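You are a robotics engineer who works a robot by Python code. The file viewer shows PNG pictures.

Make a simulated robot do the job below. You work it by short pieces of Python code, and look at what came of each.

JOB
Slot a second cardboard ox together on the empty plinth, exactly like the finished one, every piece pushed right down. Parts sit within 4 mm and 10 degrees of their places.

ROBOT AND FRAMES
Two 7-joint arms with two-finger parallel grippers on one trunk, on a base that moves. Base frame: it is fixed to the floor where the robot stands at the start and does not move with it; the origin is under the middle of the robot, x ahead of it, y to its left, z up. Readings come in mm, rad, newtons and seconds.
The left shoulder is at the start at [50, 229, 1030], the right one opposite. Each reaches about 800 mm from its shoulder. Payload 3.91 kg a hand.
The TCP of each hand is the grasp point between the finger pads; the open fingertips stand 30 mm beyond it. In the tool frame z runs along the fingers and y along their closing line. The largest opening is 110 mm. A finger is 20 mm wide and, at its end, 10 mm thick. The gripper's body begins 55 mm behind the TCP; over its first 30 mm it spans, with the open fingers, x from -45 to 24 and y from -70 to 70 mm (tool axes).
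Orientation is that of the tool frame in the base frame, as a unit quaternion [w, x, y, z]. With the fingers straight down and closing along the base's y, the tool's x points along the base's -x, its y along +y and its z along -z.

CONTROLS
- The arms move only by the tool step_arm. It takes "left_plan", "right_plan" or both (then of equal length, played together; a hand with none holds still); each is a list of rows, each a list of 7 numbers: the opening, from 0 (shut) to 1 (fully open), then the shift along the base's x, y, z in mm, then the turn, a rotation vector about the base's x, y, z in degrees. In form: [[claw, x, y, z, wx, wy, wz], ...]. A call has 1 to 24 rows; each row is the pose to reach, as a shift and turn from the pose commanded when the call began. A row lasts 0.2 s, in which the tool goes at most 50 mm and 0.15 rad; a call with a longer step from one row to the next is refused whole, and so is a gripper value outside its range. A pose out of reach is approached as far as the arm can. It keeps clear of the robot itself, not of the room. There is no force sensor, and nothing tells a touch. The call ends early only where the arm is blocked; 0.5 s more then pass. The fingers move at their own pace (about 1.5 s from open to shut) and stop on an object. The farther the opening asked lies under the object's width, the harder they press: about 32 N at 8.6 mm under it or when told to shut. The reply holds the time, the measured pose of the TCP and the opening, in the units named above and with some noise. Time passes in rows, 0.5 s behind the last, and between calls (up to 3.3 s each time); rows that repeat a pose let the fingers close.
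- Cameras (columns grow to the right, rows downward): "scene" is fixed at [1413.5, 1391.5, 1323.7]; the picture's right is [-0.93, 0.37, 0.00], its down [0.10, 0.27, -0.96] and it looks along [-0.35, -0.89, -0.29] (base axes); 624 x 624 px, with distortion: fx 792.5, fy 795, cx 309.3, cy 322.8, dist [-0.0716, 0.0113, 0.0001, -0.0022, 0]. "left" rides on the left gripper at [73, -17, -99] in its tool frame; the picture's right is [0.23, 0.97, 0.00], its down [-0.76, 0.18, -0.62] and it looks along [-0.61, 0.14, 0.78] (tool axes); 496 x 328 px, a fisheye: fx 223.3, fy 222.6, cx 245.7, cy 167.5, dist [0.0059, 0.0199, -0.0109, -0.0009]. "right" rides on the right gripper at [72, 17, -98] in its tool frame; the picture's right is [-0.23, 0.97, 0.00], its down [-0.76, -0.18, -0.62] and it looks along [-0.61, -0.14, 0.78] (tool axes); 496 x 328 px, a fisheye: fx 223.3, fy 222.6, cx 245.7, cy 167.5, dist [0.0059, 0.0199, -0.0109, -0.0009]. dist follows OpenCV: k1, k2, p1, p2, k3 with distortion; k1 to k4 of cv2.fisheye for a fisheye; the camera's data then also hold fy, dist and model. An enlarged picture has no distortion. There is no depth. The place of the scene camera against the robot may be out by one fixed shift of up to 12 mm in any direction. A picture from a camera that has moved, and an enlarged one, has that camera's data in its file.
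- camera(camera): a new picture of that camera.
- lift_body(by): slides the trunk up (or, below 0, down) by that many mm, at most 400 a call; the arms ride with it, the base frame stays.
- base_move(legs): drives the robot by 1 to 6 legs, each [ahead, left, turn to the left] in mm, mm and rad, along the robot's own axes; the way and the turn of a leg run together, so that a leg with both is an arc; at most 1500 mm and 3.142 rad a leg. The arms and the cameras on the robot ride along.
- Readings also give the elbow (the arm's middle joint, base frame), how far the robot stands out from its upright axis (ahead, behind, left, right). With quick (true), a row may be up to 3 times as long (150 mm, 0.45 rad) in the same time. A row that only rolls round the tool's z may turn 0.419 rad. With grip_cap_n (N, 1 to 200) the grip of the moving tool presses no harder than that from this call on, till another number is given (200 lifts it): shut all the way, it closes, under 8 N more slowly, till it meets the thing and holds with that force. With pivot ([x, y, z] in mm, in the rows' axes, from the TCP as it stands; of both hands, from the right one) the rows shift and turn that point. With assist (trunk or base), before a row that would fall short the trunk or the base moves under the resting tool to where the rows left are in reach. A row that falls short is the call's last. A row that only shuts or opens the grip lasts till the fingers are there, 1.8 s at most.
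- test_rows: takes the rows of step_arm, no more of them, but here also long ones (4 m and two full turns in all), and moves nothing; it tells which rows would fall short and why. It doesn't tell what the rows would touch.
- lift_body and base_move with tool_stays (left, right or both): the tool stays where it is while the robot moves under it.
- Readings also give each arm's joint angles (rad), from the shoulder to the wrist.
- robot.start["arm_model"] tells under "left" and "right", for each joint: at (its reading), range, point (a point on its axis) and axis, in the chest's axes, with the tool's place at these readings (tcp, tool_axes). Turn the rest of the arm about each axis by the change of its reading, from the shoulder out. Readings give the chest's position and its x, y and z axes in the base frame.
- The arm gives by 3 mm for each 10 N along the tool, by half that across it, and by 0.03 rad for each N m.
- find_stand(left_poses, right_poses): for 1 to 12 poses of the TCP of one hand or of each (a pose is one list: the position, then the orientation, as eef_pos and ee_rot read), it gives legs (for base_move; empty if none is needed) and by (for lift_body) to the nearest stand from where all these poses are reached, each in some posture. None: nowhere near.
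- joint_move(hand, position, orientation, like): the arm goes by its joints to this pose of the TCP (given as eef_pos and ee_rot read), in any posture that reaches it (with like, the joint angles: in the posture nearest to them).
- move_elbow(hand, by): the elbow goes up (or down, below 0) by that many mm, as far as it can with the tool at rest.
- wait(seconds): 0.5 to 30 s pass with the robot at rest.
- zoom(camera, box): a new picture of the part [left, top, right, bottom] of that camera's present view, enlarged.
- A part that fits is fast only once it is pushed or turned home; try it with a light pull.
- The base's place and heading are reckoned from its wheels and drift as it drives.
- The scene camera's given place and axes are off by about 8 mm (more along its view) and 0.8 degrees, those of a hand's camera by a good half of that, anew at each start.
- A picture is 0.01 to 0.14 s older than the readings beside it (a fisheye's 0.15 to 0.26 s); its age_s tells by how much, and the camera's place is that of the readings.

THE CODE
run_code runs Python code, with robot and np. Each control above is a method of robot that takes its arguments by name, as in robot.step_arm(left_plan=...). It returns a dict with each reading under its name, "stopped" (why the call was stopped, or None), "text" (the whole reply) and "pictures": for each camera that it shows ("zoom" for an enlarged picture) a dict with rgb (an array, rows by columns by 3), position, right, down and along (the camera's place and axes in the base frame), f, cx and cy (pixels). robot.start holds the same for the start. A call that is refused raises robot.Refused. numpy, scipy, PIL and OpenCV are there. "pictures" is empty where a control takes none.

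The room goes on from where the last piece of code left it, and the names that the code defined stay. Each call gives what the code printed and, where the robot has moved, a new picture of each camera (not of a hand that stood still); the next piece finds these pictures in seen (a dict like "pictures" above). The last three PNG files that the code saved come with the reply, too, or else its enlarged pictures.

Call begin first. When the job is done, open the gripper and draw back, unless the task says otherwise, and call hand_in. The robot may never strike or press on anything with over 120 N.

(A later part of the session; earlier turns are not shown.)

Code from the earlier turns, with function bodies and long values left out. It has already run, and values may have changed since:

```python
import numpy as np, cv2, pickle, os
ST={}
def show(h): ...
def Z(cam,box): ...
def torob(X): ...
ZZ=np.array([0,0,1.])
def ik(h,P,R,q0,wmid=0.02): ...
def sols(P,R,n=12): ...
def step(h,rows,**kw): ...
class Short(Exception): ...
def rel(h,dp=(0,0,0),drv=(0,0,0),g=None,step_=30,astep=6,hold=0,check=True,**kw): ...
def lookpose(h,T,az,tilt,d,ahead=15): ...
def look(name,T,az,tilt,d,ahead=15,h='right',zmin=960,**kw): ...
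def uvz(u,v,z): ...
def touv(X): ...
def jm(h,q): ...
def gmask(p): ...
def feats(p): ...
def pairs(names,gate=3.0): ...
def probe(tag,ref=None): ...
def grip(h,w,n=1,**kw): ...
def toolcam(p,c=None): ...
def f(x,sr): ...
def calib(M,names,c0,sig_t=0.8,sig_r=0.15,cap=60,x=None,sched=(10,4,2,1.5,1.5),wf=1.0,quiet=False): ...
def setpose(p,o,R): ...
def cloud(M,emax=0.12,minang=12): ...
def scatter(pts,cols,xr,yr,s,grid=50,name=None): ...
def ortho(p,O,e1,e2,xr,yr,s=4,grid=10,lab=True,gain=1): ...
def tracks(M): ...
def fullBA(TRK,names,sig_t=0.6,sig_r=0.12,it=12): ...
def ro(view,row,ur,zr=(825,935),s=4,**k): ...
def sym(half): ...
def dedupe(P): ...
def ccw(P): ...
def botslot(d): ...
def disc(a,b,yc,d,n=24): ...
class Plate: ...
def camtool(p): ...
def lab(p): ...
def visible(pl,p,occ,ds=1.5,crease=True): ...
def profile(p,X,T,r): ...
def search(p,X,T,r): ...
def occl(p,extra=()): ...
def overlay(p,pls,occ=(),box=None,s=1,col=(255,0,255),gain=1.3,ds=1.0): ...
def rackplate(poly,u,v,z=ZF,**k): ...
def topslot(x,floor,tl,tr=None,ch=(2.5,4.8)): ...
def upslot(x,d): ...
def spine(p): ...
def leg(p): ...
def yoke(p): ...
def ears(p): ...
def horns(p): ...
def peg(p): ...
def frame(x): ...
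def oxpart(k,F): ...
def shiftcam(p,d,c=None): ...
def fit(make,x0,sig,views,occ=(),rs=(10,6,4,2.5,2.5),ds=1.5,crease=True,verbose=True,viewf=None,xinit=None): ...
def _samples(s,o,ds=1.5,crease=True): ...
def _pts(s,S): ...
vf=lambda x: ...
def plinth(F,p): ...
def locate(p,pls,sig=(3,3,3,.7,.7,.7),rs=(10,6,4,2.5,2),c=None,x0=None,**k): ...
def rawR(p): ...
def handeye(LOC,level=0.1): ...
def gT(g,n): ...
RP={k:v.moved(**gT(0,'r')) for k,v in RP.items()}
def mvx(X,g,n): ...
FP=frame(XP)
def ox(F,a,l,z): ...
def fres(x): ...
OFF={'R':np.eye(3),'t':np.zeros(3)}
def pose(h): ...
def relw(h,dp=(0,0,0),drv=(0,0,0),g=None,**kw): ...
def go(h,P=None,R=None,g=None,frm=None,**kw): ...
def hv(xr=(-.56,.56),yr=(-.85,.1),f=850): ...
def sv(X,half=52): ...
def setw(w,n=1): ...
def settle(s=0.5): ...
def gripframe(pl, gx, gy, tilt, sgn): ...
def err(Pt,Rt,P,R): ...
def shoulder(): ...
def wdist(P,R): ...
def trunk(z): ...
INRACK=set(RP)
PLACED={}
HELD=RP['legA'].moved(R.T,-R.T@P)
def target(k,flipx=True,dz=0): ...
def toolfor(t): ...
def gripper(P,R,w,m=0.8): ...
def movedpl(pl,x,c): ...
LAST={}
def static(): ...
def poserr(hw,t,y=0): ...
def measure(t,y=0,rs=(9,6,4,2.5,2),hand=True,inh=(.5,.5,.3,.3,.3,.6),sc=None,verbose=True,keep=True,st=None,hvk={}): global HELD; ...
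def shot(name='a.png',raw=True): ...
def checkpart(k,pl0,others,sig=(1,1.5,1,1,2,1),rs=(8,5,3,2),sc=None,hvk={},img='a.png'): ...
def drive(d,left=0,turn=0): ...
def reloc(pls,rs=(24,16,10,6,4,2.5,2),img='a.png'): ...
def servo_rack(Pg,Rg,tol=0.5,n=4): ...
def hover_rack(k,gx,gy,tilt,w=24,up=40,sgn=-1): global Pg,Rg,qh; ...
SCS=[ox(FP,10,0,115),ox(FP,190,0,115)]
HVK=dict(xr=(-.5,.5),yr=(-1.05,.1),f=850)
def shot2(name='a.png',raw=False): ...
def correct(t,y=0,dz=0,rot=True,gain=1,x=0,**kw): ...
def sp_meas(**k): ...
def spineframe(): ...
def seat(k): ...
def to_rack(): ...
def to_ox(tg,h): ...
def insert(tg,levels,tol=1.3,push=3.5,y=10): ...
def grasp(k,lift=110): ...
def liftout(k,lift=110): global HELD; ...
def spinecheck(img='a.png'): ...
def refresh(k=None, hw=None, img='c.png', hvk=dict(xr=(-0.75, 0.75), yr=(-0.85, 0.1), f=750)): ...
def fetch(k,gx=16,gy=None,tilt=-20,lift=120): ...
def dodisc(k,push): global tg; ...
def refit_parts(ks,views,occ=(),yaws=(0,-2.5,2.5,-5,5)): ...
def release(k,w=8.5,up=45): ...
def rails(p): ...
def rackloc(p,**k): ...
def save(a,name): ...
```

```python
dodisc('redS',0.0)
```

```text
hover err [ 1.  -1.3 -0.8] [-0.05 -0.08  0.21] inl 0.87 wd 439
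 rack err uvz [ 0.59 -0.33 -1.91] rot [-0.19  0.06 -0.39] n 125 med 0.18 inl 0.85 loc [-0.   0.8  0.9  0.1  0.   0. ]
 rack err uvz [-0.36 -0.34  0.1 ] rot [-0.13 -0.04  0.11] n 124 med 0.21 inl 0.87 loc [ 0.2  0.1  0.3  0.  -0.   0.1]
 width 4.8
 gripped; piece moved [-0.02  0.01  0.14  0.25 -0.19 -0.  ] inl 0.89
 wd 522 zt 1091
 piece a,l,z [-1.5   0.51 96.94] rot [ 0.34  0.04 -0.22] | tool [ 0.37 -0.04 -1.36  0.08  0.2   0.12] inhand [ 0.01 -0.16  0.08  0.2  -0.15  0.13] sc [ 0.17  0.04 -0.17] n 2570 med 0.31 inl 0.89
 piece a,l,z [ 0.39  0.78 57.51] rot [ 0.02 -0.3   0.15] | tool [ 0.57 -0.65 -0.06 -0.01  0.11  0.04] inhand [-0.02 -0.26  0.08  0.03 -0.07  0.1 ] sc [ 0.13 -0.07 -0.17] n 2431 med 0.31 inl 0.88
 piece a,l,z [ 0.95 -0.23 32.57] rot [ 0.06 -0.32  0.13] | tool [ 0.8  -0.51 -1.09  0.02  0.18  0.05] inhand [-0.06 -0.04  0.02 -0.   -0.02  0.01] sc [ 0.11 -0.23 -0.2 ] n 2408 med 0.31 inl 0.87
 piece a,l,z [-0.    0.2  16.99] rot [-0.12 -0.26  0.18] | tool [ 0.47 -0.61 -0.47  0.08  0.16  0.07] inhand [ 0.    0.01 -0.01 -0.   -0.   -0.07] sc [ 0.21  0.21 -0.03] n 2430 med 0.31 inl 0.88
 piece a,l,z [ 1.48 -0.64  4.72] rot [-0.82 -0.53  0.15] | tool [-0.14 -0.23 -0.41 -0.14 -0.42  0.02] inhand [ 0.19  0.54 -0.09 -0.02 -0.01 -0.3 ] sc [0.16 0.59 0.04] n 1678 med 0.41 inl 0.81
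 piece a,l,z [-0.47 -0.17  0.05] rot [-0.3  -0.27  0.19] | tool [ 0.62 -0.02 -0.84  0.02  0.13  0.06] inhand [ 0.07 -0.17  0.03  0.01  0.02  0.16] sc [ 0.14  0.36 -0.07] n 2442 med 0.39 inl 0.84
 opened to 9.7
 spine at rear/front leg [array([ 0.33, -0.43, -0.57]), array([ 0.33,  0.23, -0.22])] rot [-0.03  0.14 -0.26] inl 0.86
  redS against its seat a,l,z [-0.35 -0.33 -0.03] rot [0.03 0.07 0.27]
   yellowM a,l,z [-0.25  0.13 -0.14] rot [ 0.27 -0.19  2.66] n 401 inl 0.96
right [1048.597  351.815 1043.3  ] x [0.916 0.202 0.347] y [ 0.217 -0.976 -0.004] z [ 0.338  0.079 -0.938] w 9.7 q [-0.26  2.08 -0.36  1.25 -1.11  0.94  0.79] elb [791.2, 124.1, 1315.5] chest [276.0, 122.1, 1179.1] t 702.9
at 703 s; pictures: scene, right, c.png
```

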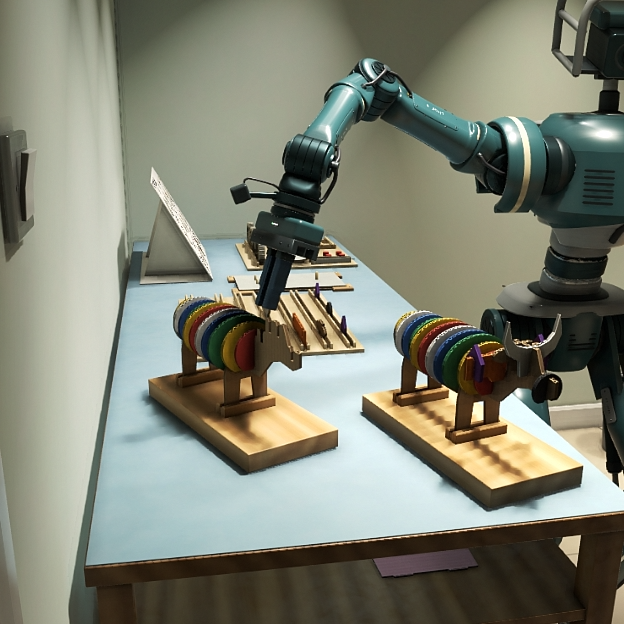

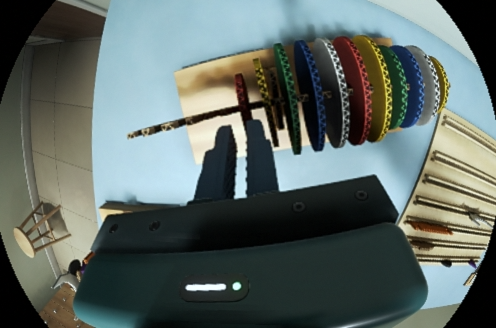

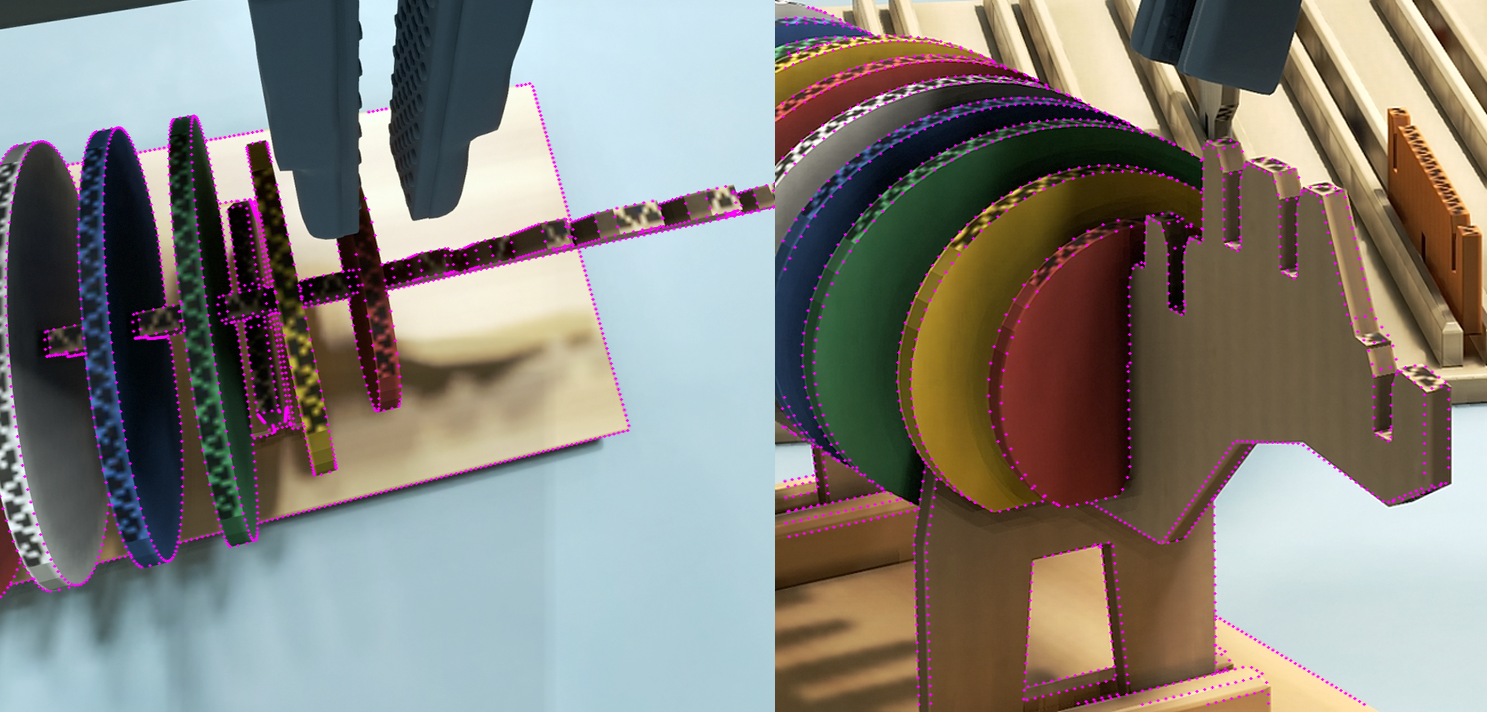

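```python
pickle.dump(dict(PLACED={k:(v.poly,v.O,v.e1,v.e2) for k,v in PLACED.items()},OFF=OFF,RP={k:(v.poly,v.O,v.e1,v.e2) for k,v in RP.items()}),open('state2.pkl','wb'))
relw('right',ZZ*45)
drive(118,0)
def oxloc(rs=(14,9,6,4,2.5,2),sig=(1.5,1.5,1.5,.2,.2,.2)):
    best=None
    for i in range(2):
        p=hv();P0,R0=camtool(p)
        q,x,info=locate(p,static(),sig=sig,rs=rs,c=P0,ds=3,verbose=False)
        if best is None or info['inl']>best[2]['inl']: best=(q,x,info)
        if info['inl']>0.8: break
        settle()
    return best
def pinchframe(k,ov,tilt=-10):
    t=seat(k);return gripframe(t,0,t.poly[:,1].max()-ov,tilt,-1)
Pg,Rg=pinchframe('whiteM',7)
go('right',Pg+ZZ*55,Rg); reloc(static(),img=None)
go('right',Pg+ZZ*14,Rg,step_=8,hold=1);settle()
q,x,info=oxloc();P,R=camtool(q);dp,dr=err(Pg+ZZ*14,Rg,P,R);print(np.array(FP[1:])@dp,dr,info['inl'],ST['right_gripper_width']);show('right')
save(overlay(q,static(),ds=2),'c.png')
```

```text
drive None [296.8, 242.0, 1.369] [ 340.089  479.687 1178.275]
fit [ 0.27 -0.8  -1.26  0.16  0.26  0.05] sd [0.11 0.08 0.1  0.04 0.04 0.03] n 1075/1145 med 0.36 inl 0.90
shoulder now [ 338.946  480.119 1178.3  ] yaw off 0.047971880195571394
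[-0.155  2.183  0.69 ] [-0.079 -0.121  0.296] 0.8267254038179148 9.7
right [1107.061  169.405 1027.4  ] x [0.965 0.197 0.174] y [ 0.201 -0.98  -0.   ] z [ 0.171  0.035 -0.985] w 9.7 q [ 0.65  2.1  -1.4   1.07 -0.85  1.08  0.05] elb [787.0, 105.5, 1292.3] chest [300.1, 238.7, 1178.3] t 711.1
at 711 s; pictures: scene, right, left, c.png
```

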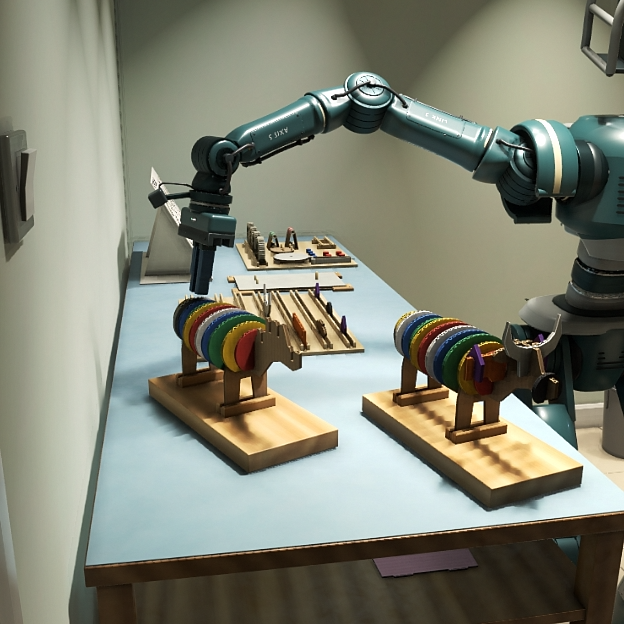

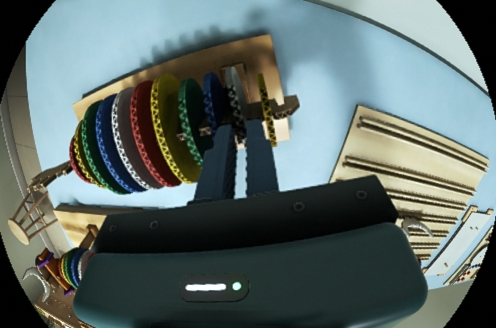

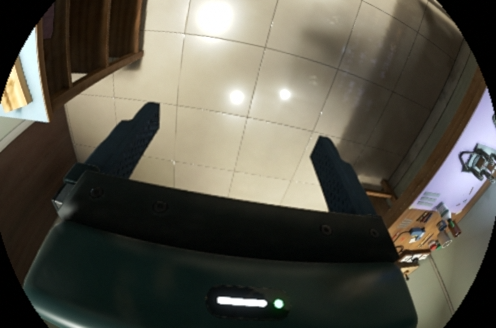

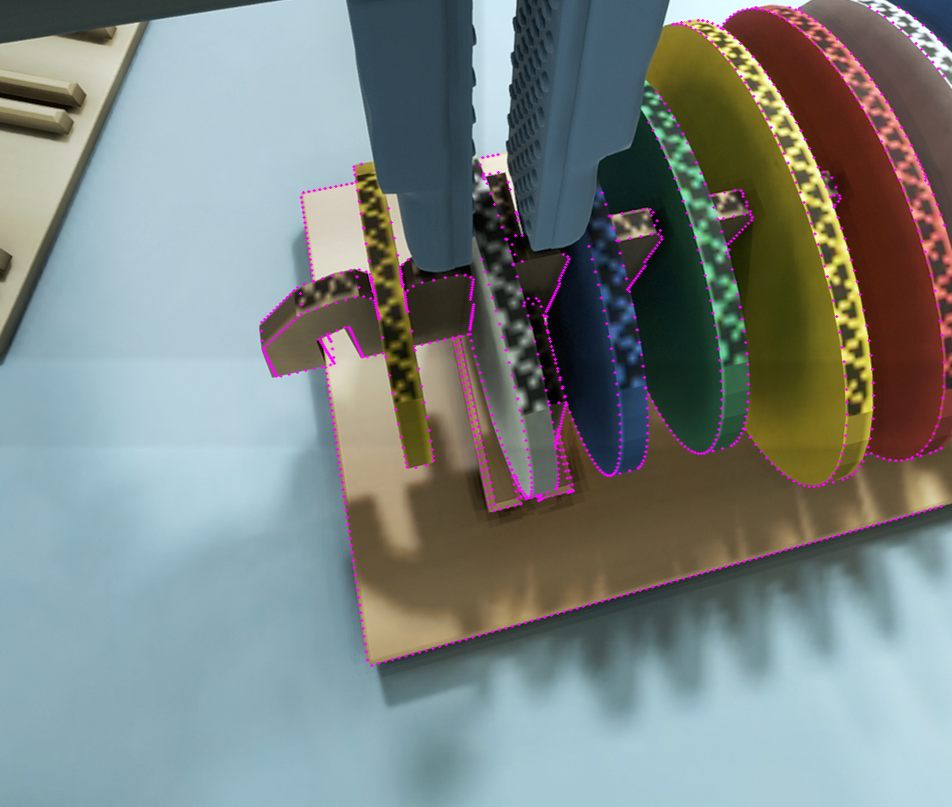

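```python
import inspect, os, glob
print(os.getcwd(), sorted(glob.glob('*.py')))
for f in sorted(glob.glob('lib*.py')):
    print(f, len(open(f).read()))
show('right')
print(INRACK, list(PLACED.keys()), HELD)
```

```text
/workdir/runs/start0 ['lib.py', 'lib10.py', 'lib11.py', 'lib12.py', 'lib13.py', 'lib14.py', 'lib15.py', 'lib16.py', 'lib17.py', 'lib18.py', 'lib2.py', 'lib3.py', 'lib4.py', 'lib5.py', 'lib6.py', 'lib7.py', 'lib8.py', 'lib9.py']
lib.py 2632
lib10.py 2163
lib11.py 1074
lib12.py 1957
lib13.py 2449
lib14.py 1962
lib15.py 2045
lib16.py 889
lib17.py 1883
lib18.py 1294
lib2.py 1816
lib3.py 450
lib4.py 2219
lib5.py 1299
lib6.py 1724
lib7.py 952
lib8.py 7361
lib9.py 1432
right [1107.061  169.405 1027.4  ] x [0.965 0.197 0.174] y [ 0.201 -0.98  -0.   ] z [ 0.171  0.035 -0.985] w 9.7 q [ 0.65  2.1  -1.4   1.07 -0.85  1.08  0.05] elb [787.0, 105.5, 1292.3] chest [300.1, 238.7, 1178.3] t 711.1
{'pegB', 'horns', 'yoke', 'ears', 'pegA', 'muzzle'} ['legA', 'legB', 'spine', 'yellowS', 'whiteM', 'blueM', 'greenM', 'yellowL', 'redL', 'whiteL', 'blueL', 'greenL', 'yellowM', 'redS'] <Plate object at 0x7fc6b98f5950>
at 711 s; pictures: none, as the robot has not moved
```

```python
q,x,info=oxloc();P,R=camtool(q);B=np.array(FP[1:]);dp,dr=err(Pg,Rg,P,R);print('err',(B@dp).round(2),(B@dr).round(2),info['inl'])
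go('right',Pg+ZZ*8,Rg,frm=(P,R),step_=3,hold=1);settle()
q,x,info=oxloc();P,R=camtool(q);dp,dr=err(Pg,Rg,P,R);dt=dp+np.cross(np.radians(dr),R[:,2]*25);print('err tip',(B@dt).round(2),(B@dr).round(2),info['inl'])
save(overlay(q,static(),ds=2),'c.png')
```

```text
err [ -0.15   2.18 -13.3 ] [-0.1  -0.1   0.29] 0.8311499272197962
err tip [-0.17 -0.33 -7.09] [-0.14 -0.06 -0.21] 0.8021638330757341
at 712 s; pictures: scene, right, c.png
```

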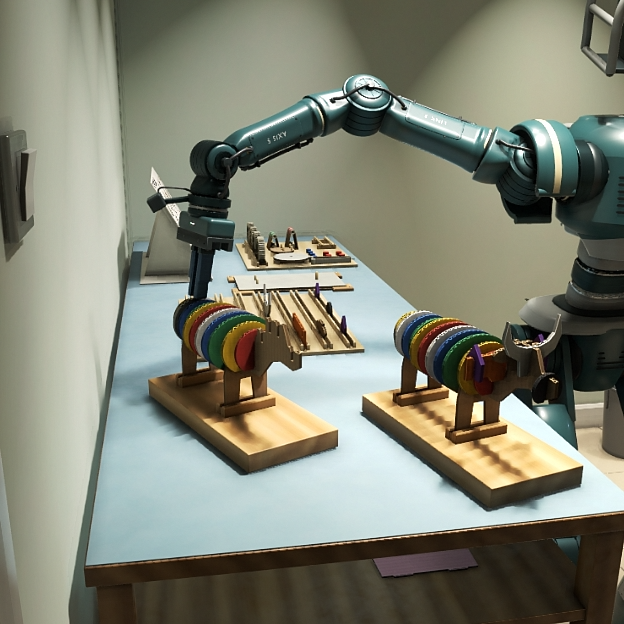

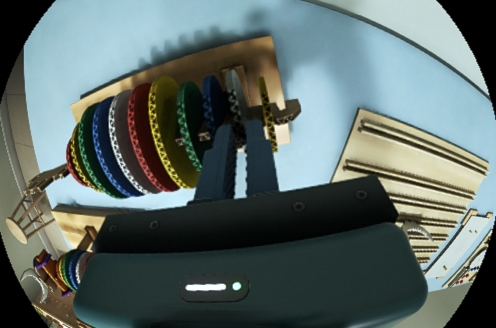

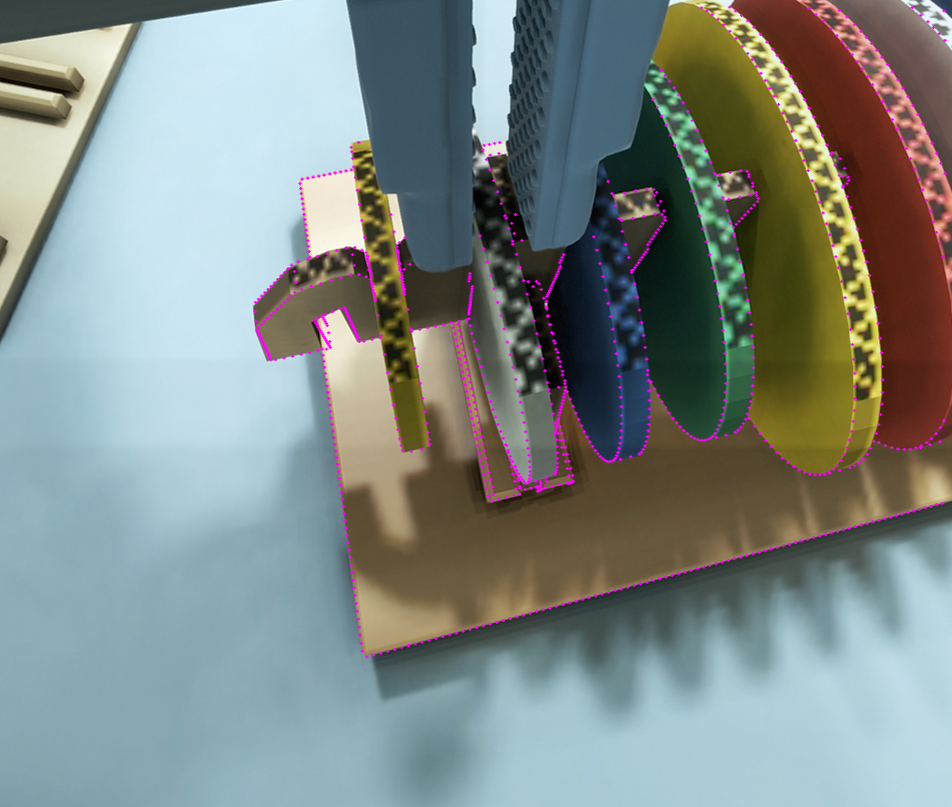

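```python
go('right',Pg,Rg,frm=(P,R),step_=2,hold=1);settle()
q,x,info=oxloc();P,R=camtool(q);dp,dr=err(Pg,Rg,P,R);dt=dp+np.cross(np.radians(dr),R[:,2]*25);print('err tip',(B@dt).round(2),(B@dr).round(2),info['inl'])
save(overlay(q,static(),ds=2),'c.png')
import dis
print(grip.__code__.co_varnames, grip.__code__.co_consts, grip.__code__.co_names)
```

```text
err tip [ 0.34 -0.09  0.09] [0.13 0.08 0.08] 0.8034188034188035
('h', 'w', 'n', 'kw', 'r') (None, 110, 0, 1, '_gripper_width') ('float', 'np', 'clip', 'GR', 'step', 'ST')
at 715 s; pictures: scene, right, c.png
```

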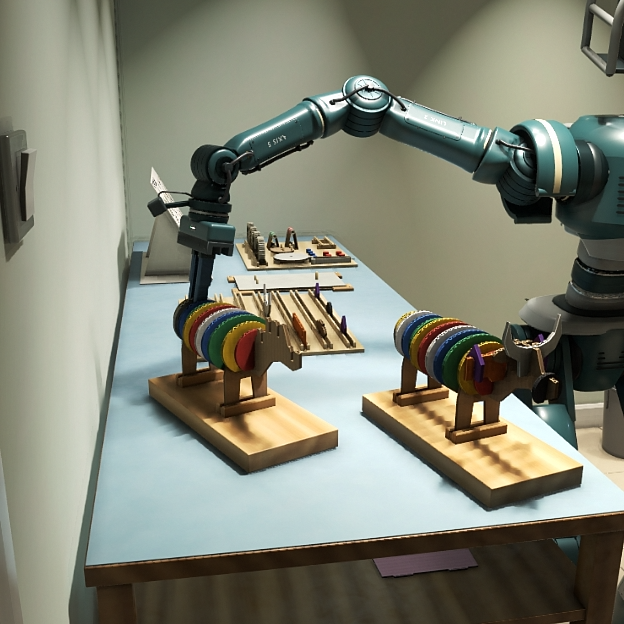

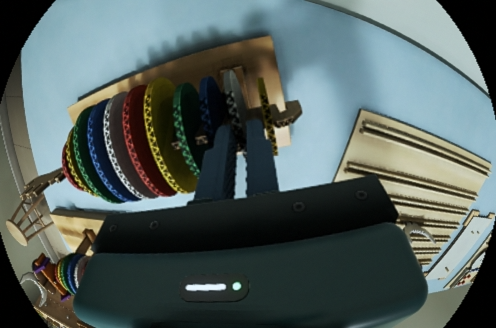

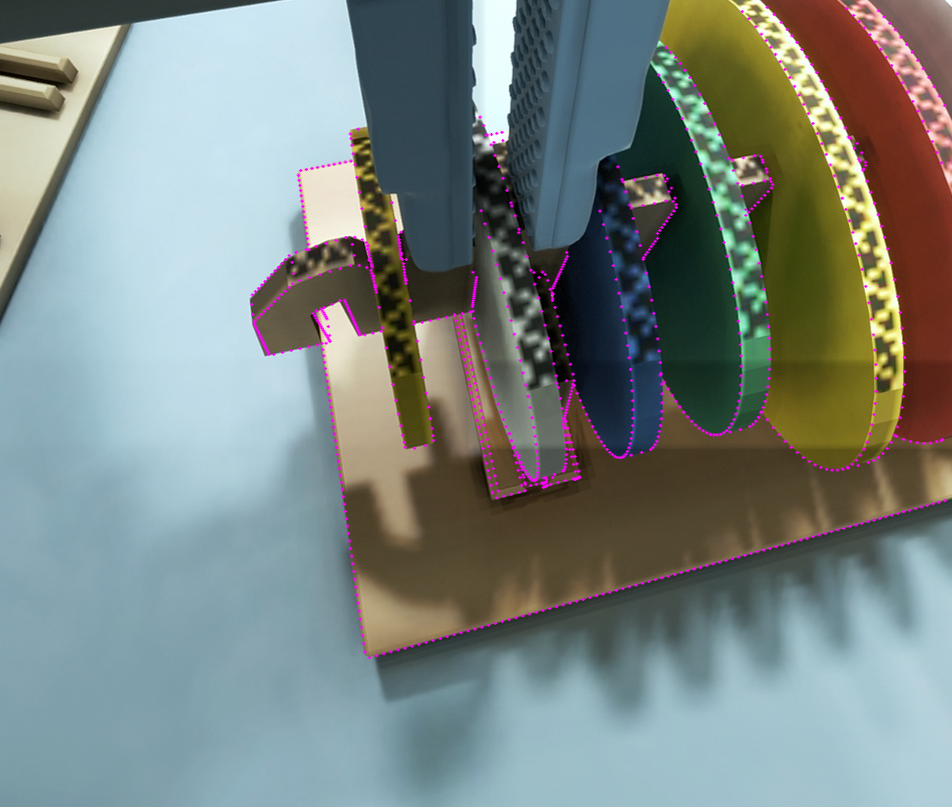

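```python
setw(0);settle();print('w',ST['right_gripper_width'])
setw(8.5);settle();print('w',ST['right_gripper_width'])
relw('right',ZZ*14,step_=3);relw('right',ZZ*26,step_=8);settle()
refresh(img=None)
refit_parts(['yellowS','whiteM','blueM'],LAST['vs'],gripper(LAST['P'],LAST['R'],LAST['w'],m=1.5))
LAST['st']=static();shot('c.png')
```

```text
w 5.4
w 8.8
 spine at rear/front leg [array([ 0.41, -0.47, -0.48]), array([ 0.4 ,  0.14, -0.19])] rot [ 0.05  0.11 -0.24] inl 0.86
   yellowS a,l,z [0.08 0.31 0.21] rot [-0.03 -0.11 -0.08] n 135 inl 0.88
   whiteM a,l,z [-0.23  0.26  0.03] rot [ 0.54 -0.1  -0.9 ] n 278 inl 0.79
   blueM a,l,z [ 0.05 -0.07 -0.  ] rot [ 0.16  0.1  -0.07] n 281 inl 0.94
at 720 s; pictures: scene, right, c.png
```

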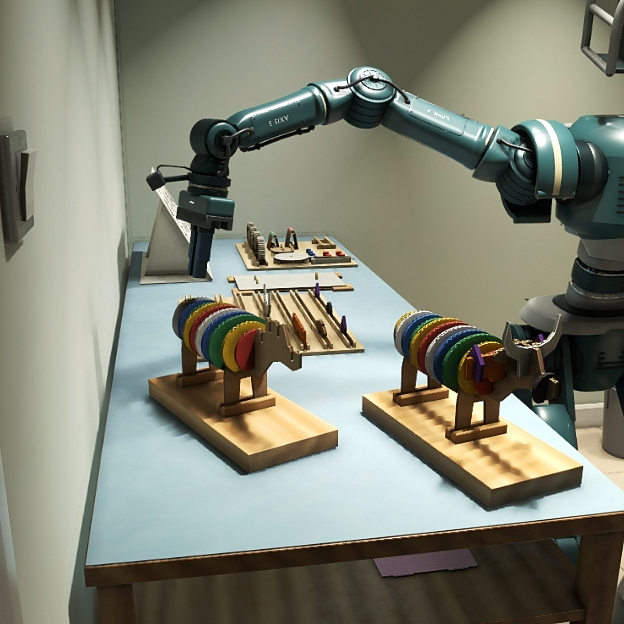

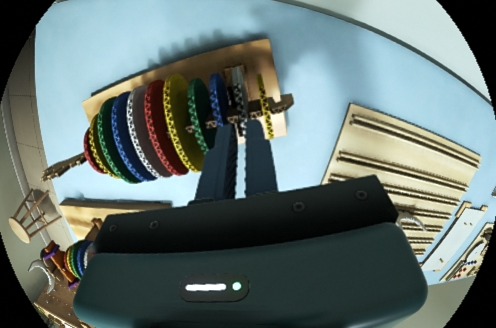

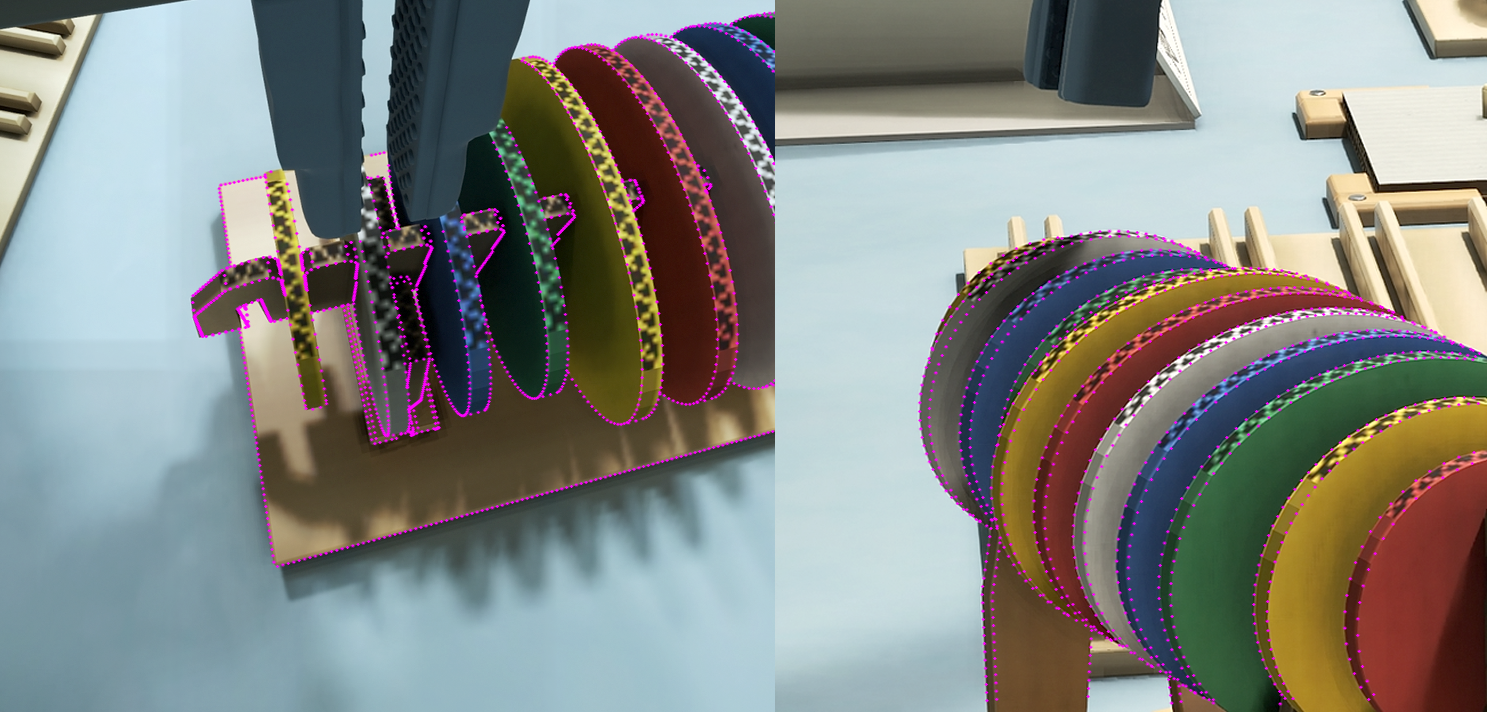

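```python
Pg,Rg=pinchframe('yellowM',7);print(Pg,wdist(Pg,Rg))
P,R=pose('right');go('right',[P[0],P[1],1075],step_=20)
go('right',[Pg[0],Pg[1],1075],Rg,step_=30);settle()
q,x,info=oxloc();P,R=camtool(q);dp,dr=err(Pg,Rg,P,R);print('err',(B@dp).round(2),(B@dr).round(2),info['inl'])
assert info['inl']>0.65
go('right',Pg+ZZ*16,Rg,frm=(P,R),step_=8,hold=1);settle()
q,x,info=oxloc();P,R=camtool(q);dp,dr=err(Pg,Rg,P,R);dt=dp+np.cross(np.radians(dr),R[:,2]*25);print('err tip',(B@dt).round(2),(B@dr).round(2),info['inl'])
refit_parts(['greenL','yellowM','redS'],[q],gripper(P,R,q['w'],m=1.5))
save(overlay(q,static(),ds=2),'c.png');show('right')
```

```text
[1074.755  335.657 1013.039] 514.640397998977
err [  0.65  -1.11 -58.98] [0.08 0.15 0.13] 0.8889763779527559
err tip [ -1.47  -0.14 -17.56] [-0.37 -0.21  0.09] 0.9055343511450382
   greenL a,l,z [ 0.1   0.08 -0.17] rot [ 0.37 -0.02  0.24] n 124 inl 0.94
   yellowM a,l,z [-0.17  0.07 -0.01] rot [ 0.28 -0.02  2.65] n 125 inl 0.98
   redS a,l,z [-0.28 -0.2   0.04] rot [0.07 0.08 0.16] n 96 inl 1.00
right [1074.821  336.278 1032.3  ] x [0.963 0.203 0.174] y [ 0.207 -0.978 -0.002] z [ 0.17   0.038 -0.985] w 8.8 q [ 0.26  2.05 -0.88  1.26 -0.99  1.07  0.49] elb [802.6, 166.0, 1310.6] chest [300.8, 239.5, 1180.5] t 724.7
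at 725 s; pictures: scene, right, c.png
```

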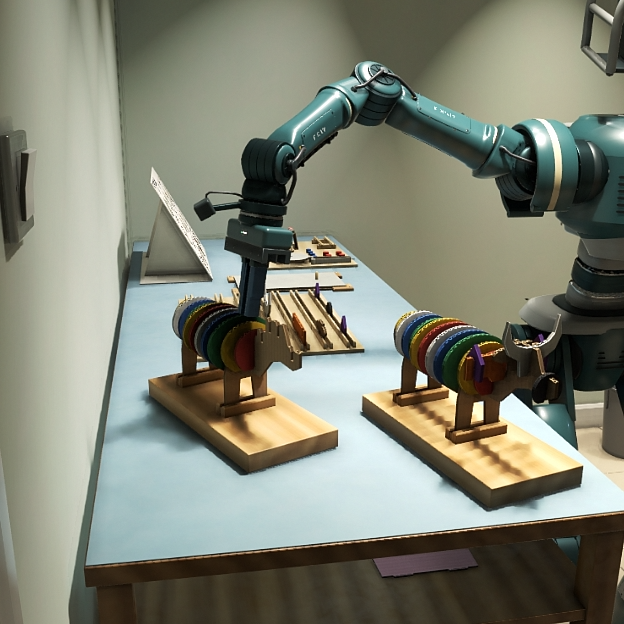

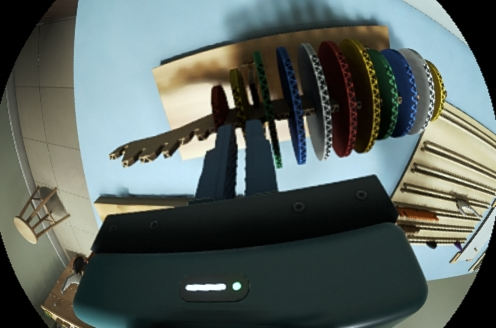

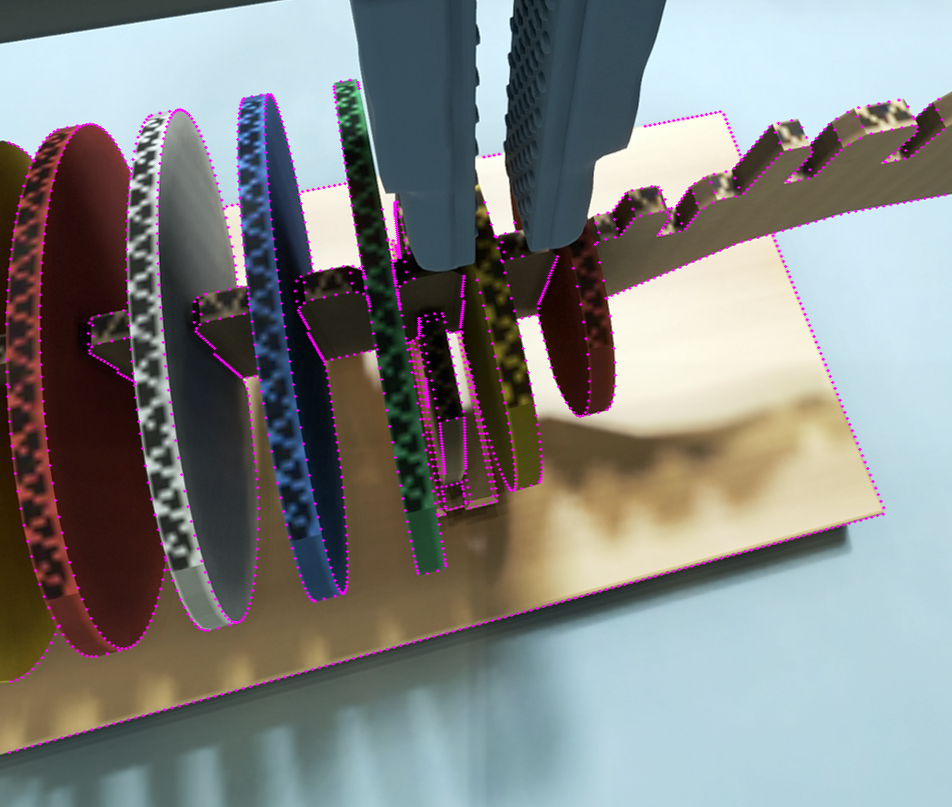

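```python
def chk():
    global q,P,R,dt,dr
    q,x,info=oxloc();P,R=camtool(q);dp,dr=err(Pg,Rg,P,R);dt=dp+np.cross(np.radians(dr),R[:,2]*25);print('err tip',(B@dt).round(2),(B@dr).round(2),'%.2f'%info['inl'],info['n']);assert info['inl']>0.65
    return B@dt
def nudge(h,gain=0.8):
    d=dt.copy();d[:2]*=gain;d[2]=dt[2]+h
    relw('right',d,dr*0.6,step_=2,hold=1,pivot=R[:,2]*25);settle();return chk()
e=nudge(9.5)
for i in range(3):
    if abs(e[0])<0.5: break
    e=nudge(9,0.6)
assert abs(e[0])<0.6
e=nudge(0,0.4)
save(overlay(q,static(),ds=2),'c.png')
```

```text
err tip [-0.41 -0.48 -9.13] [0.03 0.12 0.09] 0.89 993
err tip [ 0.23 -0.2   0.01] [0.01 0.12 0.08] 0.89 940
at 728 s; pictures: scene, right, c.png
```

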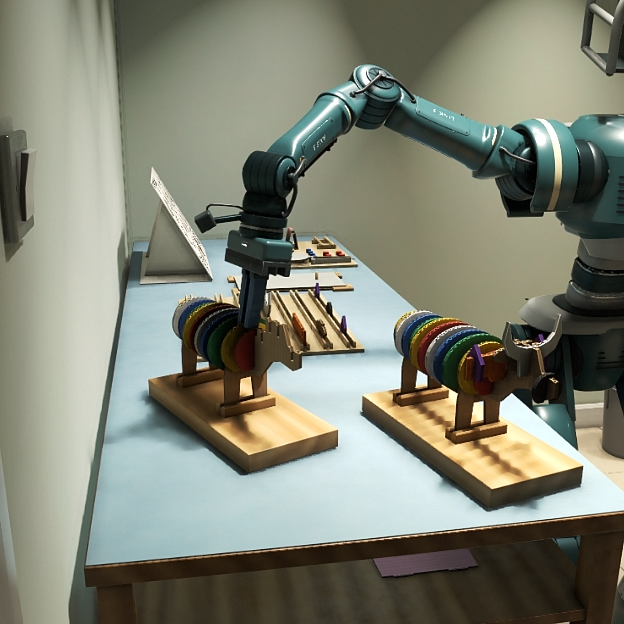

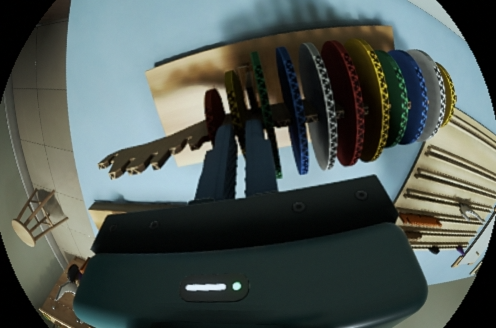

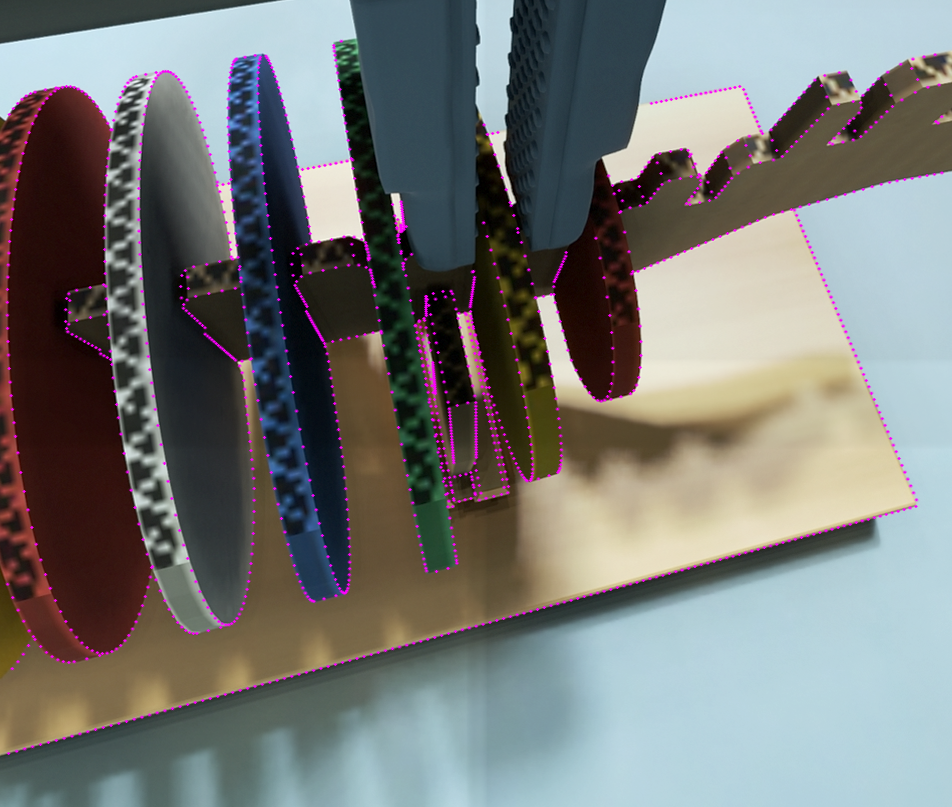

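```python
setw(0);settle();print('w',ST['right_gripper_width'])
setw(8.5);settle();print('w',ST['right_gripper_width'])
relw('right',ZZ*21,step_=3);relw('right',ZZ*24,step_=8);settle()
refresh(img=None)
refit_parts(['greenL','yellowM','redS'],LAST['vs'],gripper(LAST['P'],LAST['R'],LAST['w'],m=1.5))
LAST['st']=static();shot('c.png')
for k in ['yoke','ears','horns','muzzle','pegA','pegB']:
    print(k,'rack',touv(RP[k].O).round(1),RP[k].e1.round(3),RP[k].e2.round(3),'ymin',RP[k].ymin,'| seat',oxpart(k,spineframe()).O.round(1),oxpart(k,spineframe()).e1.round(3))
```

```text
w 5.4
w 8.7
 spine at rear/front leg [array([ 0.37, -0.49, -0.5 ]), array([ 0.37,  0.12, -0.22])] rot [ 0.04  0.11 -0.24] inl 0.87
   greenL a,l,z [ 0.01  0.1  -0.3 ] rot [ 0.18 -0.05  0.15] n 469 inl 0.94
   yellowM a,l,z [-0.22  0.16 -0.13] rot [ 0.58 -0.02 -0.16] n 384 inl 0.97
   redS a,l,z [-0.37 -0.19 -0.28] rot [ 0.17  0.06 -0.09] n 295 inl 0.87
yoke rack [137.4 850.7 829.7] [0.194 0.981 0.   ] [0. 0. 1.] ymin 14 | seat [1070.6  379.8  953.4] [ 0.978  0.208 -0.001]
ears rack [137.5 804.8 829.7] [0.194 0.981 0.   ] [0. 0. 1.] ymin 14 | seat [1065.8  402.2  974.6] [ 0.978  0.208 -0.001]
horns rack [ -4.3 896.  829.7] [0.194 0.981 0.   ] [0. 0. 1.] ymin 14 | seat [1061.2  423.8  974. ] [ 0.978  0.208 -0.001]
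muzzle rack [ -4.2 758.5 829.7] [0.194 0.981 0.   ] [0. 0. 1.] ymin 14 | seat [1053.9  458.1  951.3] [ 0.978  0.208 -0.001]
pegA rack [137.5 759.  829.7] [0.194 0.981 0.   ] [0. 0. 1.] ymin 14 | seat [1121.3  390.5  960.9] [-0.208  0.978  0.002]
pegB rack [-145.5  757.8  829.7] [0.194 0.981 0.   ] [0. 0. 1.] ymin 14 | seat [1019.8  369.   961. ] [-0.208  0.978  0.002]
at 734 s; pictures: scene, right, c.png
```

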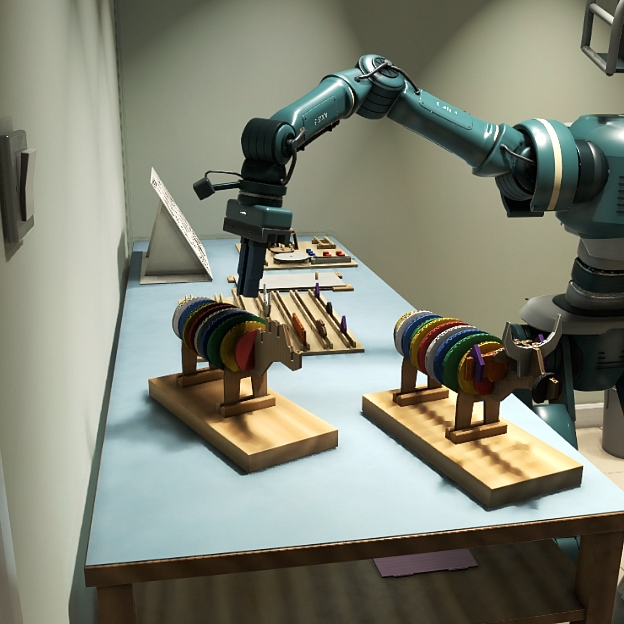

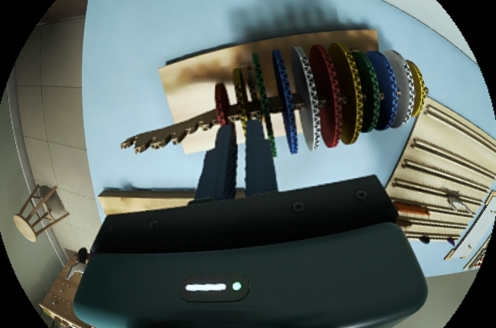

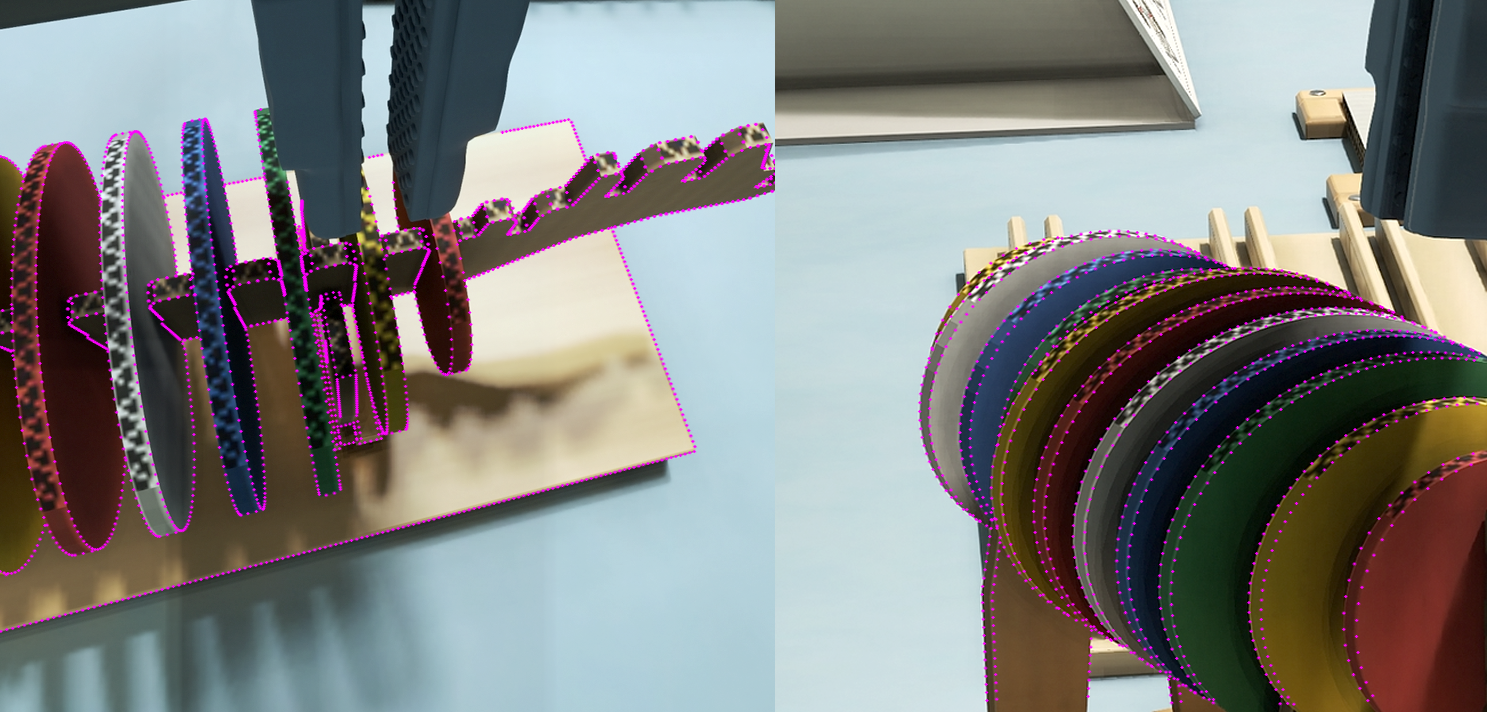

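```python
a=Z('scene',[455,300,575,420]);b=Z('scene',[255,270,365,380])
g=lambda im:(255*(im/255.)**(1/1.4)).astype(np.uint8)
save(np.hstack([g(a['rgb']),g(b['rgb'])]),'c.png')
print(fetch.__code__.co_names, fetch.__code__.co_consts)
print(SCS,HVK)
```

```text
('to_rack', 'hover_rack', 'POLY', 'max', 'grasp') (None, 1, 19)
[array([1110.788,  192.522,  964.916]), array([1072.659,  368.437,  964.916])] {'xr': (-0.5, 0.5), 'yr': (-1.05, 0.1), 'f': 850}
at 734 s; pictures: c.png
```

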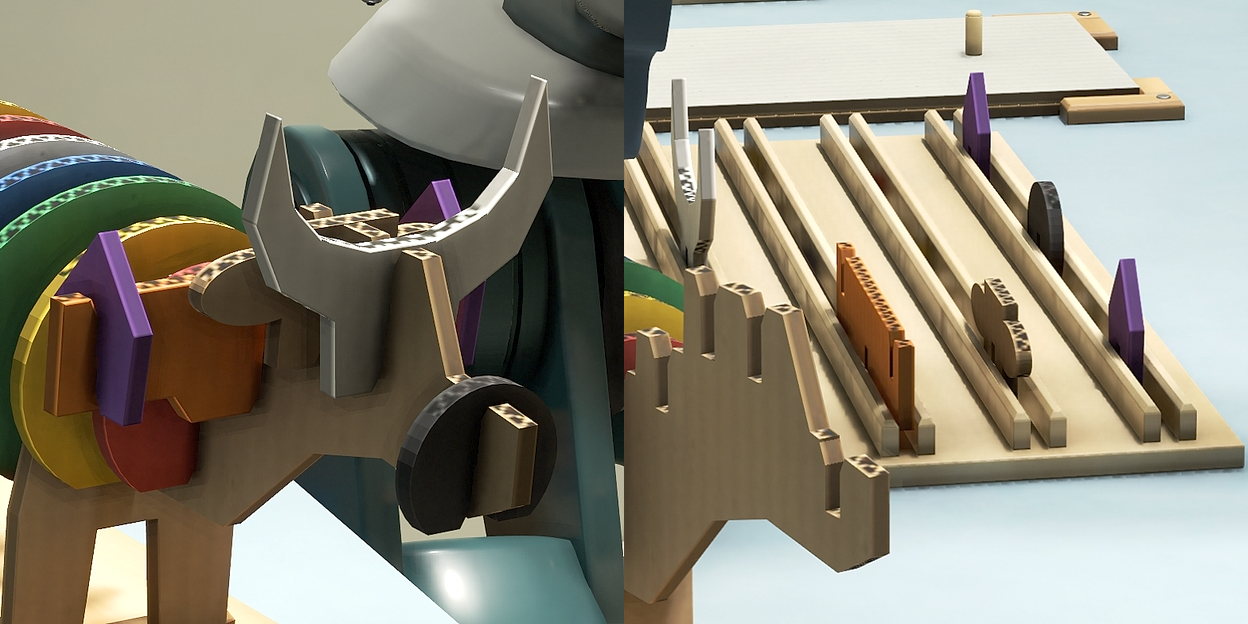

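```python
P,R=pose('right');go('right',[P[0],P[1],1100],step_=25)
trunk(1235);show('right')
to_rack();show('right')
hover_rack('yoke',16,21,-20);show('right')
save(overlay(qh,[RP[n] for n in INRACK],ds=2),'c.png')
```

```text
right [1075.523  334.079 1098.   ] x [0.961 0.212 0.178] y [ 0.214 -0.977  0.005] z [ 0.175  0.033 -0.984] w 8.7 q [ 0.26  2.08 -0.87  1.26 -0.98  1.09  0.48] elb [798.6, 165.5, 1366.4] chest [299.5, 238.7, 1231.7] t 736.2
right [ 928.575  -86.544 1007.9  ] x [-0.185 -0.923  0.339] y [-0.981  0.196 -0.003] z [-0.064 -0.333 -0.941] w 23.7 q [ 0.51  2.28 -2.18  1.43 -0.55  0.69  1.61] elb [755.0, 92.5, 1391.4] chest [299.4, 239.0, 1235.1] t 742.1
 hover err [ 0.5  0.3 -0.2] [-0.13  0.19 -0.05] inl 0.92 wd 427
right [864.904  -1.797 919.4  ] x [-0.183 -0.922  0.34 ] y [-0.981  0.195 -0.001] z [-0.065 -0.334 -0.94 ] w 23.7 q [ 0.18  2.1  -2.    1.8  -0.59  0.27  1.92] elb [796.6, 154.0, 1373.6] chest [299.4, 239.0, 1235.1] t 745.4
at 745 s; pictures: scene, right, left, c.png
```

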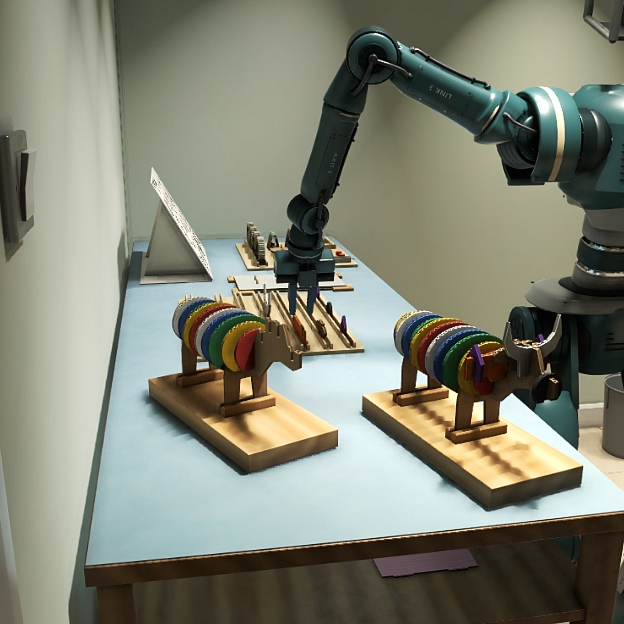

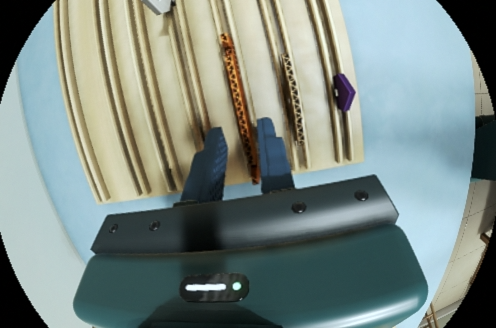

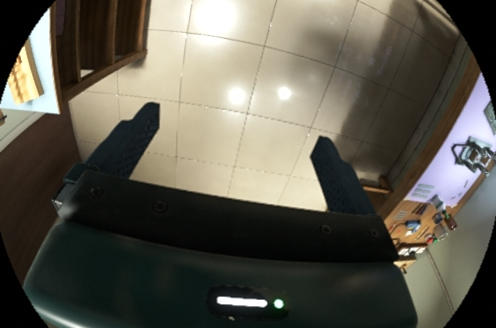

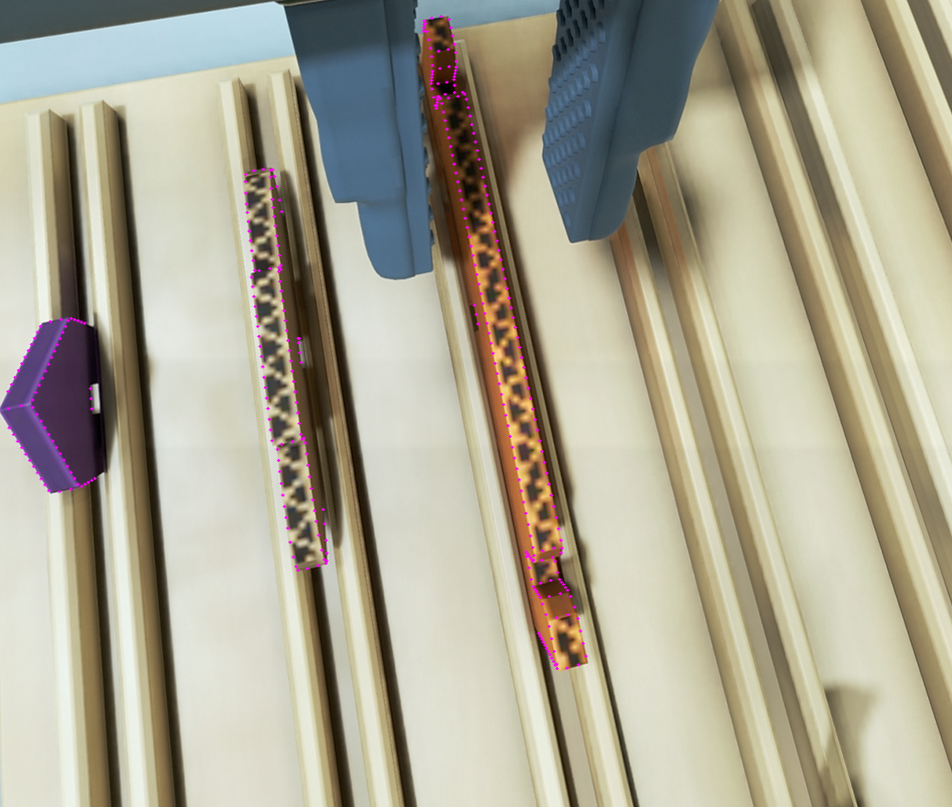

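```python
grasp('yoke',110);show('right')
```

```text
rack err uvz [0.86 0.49 0.  ] rot [-0.05 -0.21  0.03] n 221 med 0.35 inl 0.92 loc [-0.1  0.9 -0.5  0.  -0.   0. ]
 width 4.7
 gripped; piece moved [-0.08  0.01 -0.25  0.06 -0.07 -0.01] inl 0.93
right [865.105  -3.297 988.6  ] x [-0.182 -0.921  0.345] y [-0.981  0.196  0.005] z [-0.072 -0.337 -0.939] w 4.7 q [ 0.18  2.33 -1.96  1.87 -0.6   0.42  1.85] elb [759.1, 150.0, 1427.7] chest [299.3, 239.6, 1232.7] t 752.1
at 752 s; pictures: scene, right, 2204_zoom.png, 2205_zoom.png, 2206_zoom.png
```

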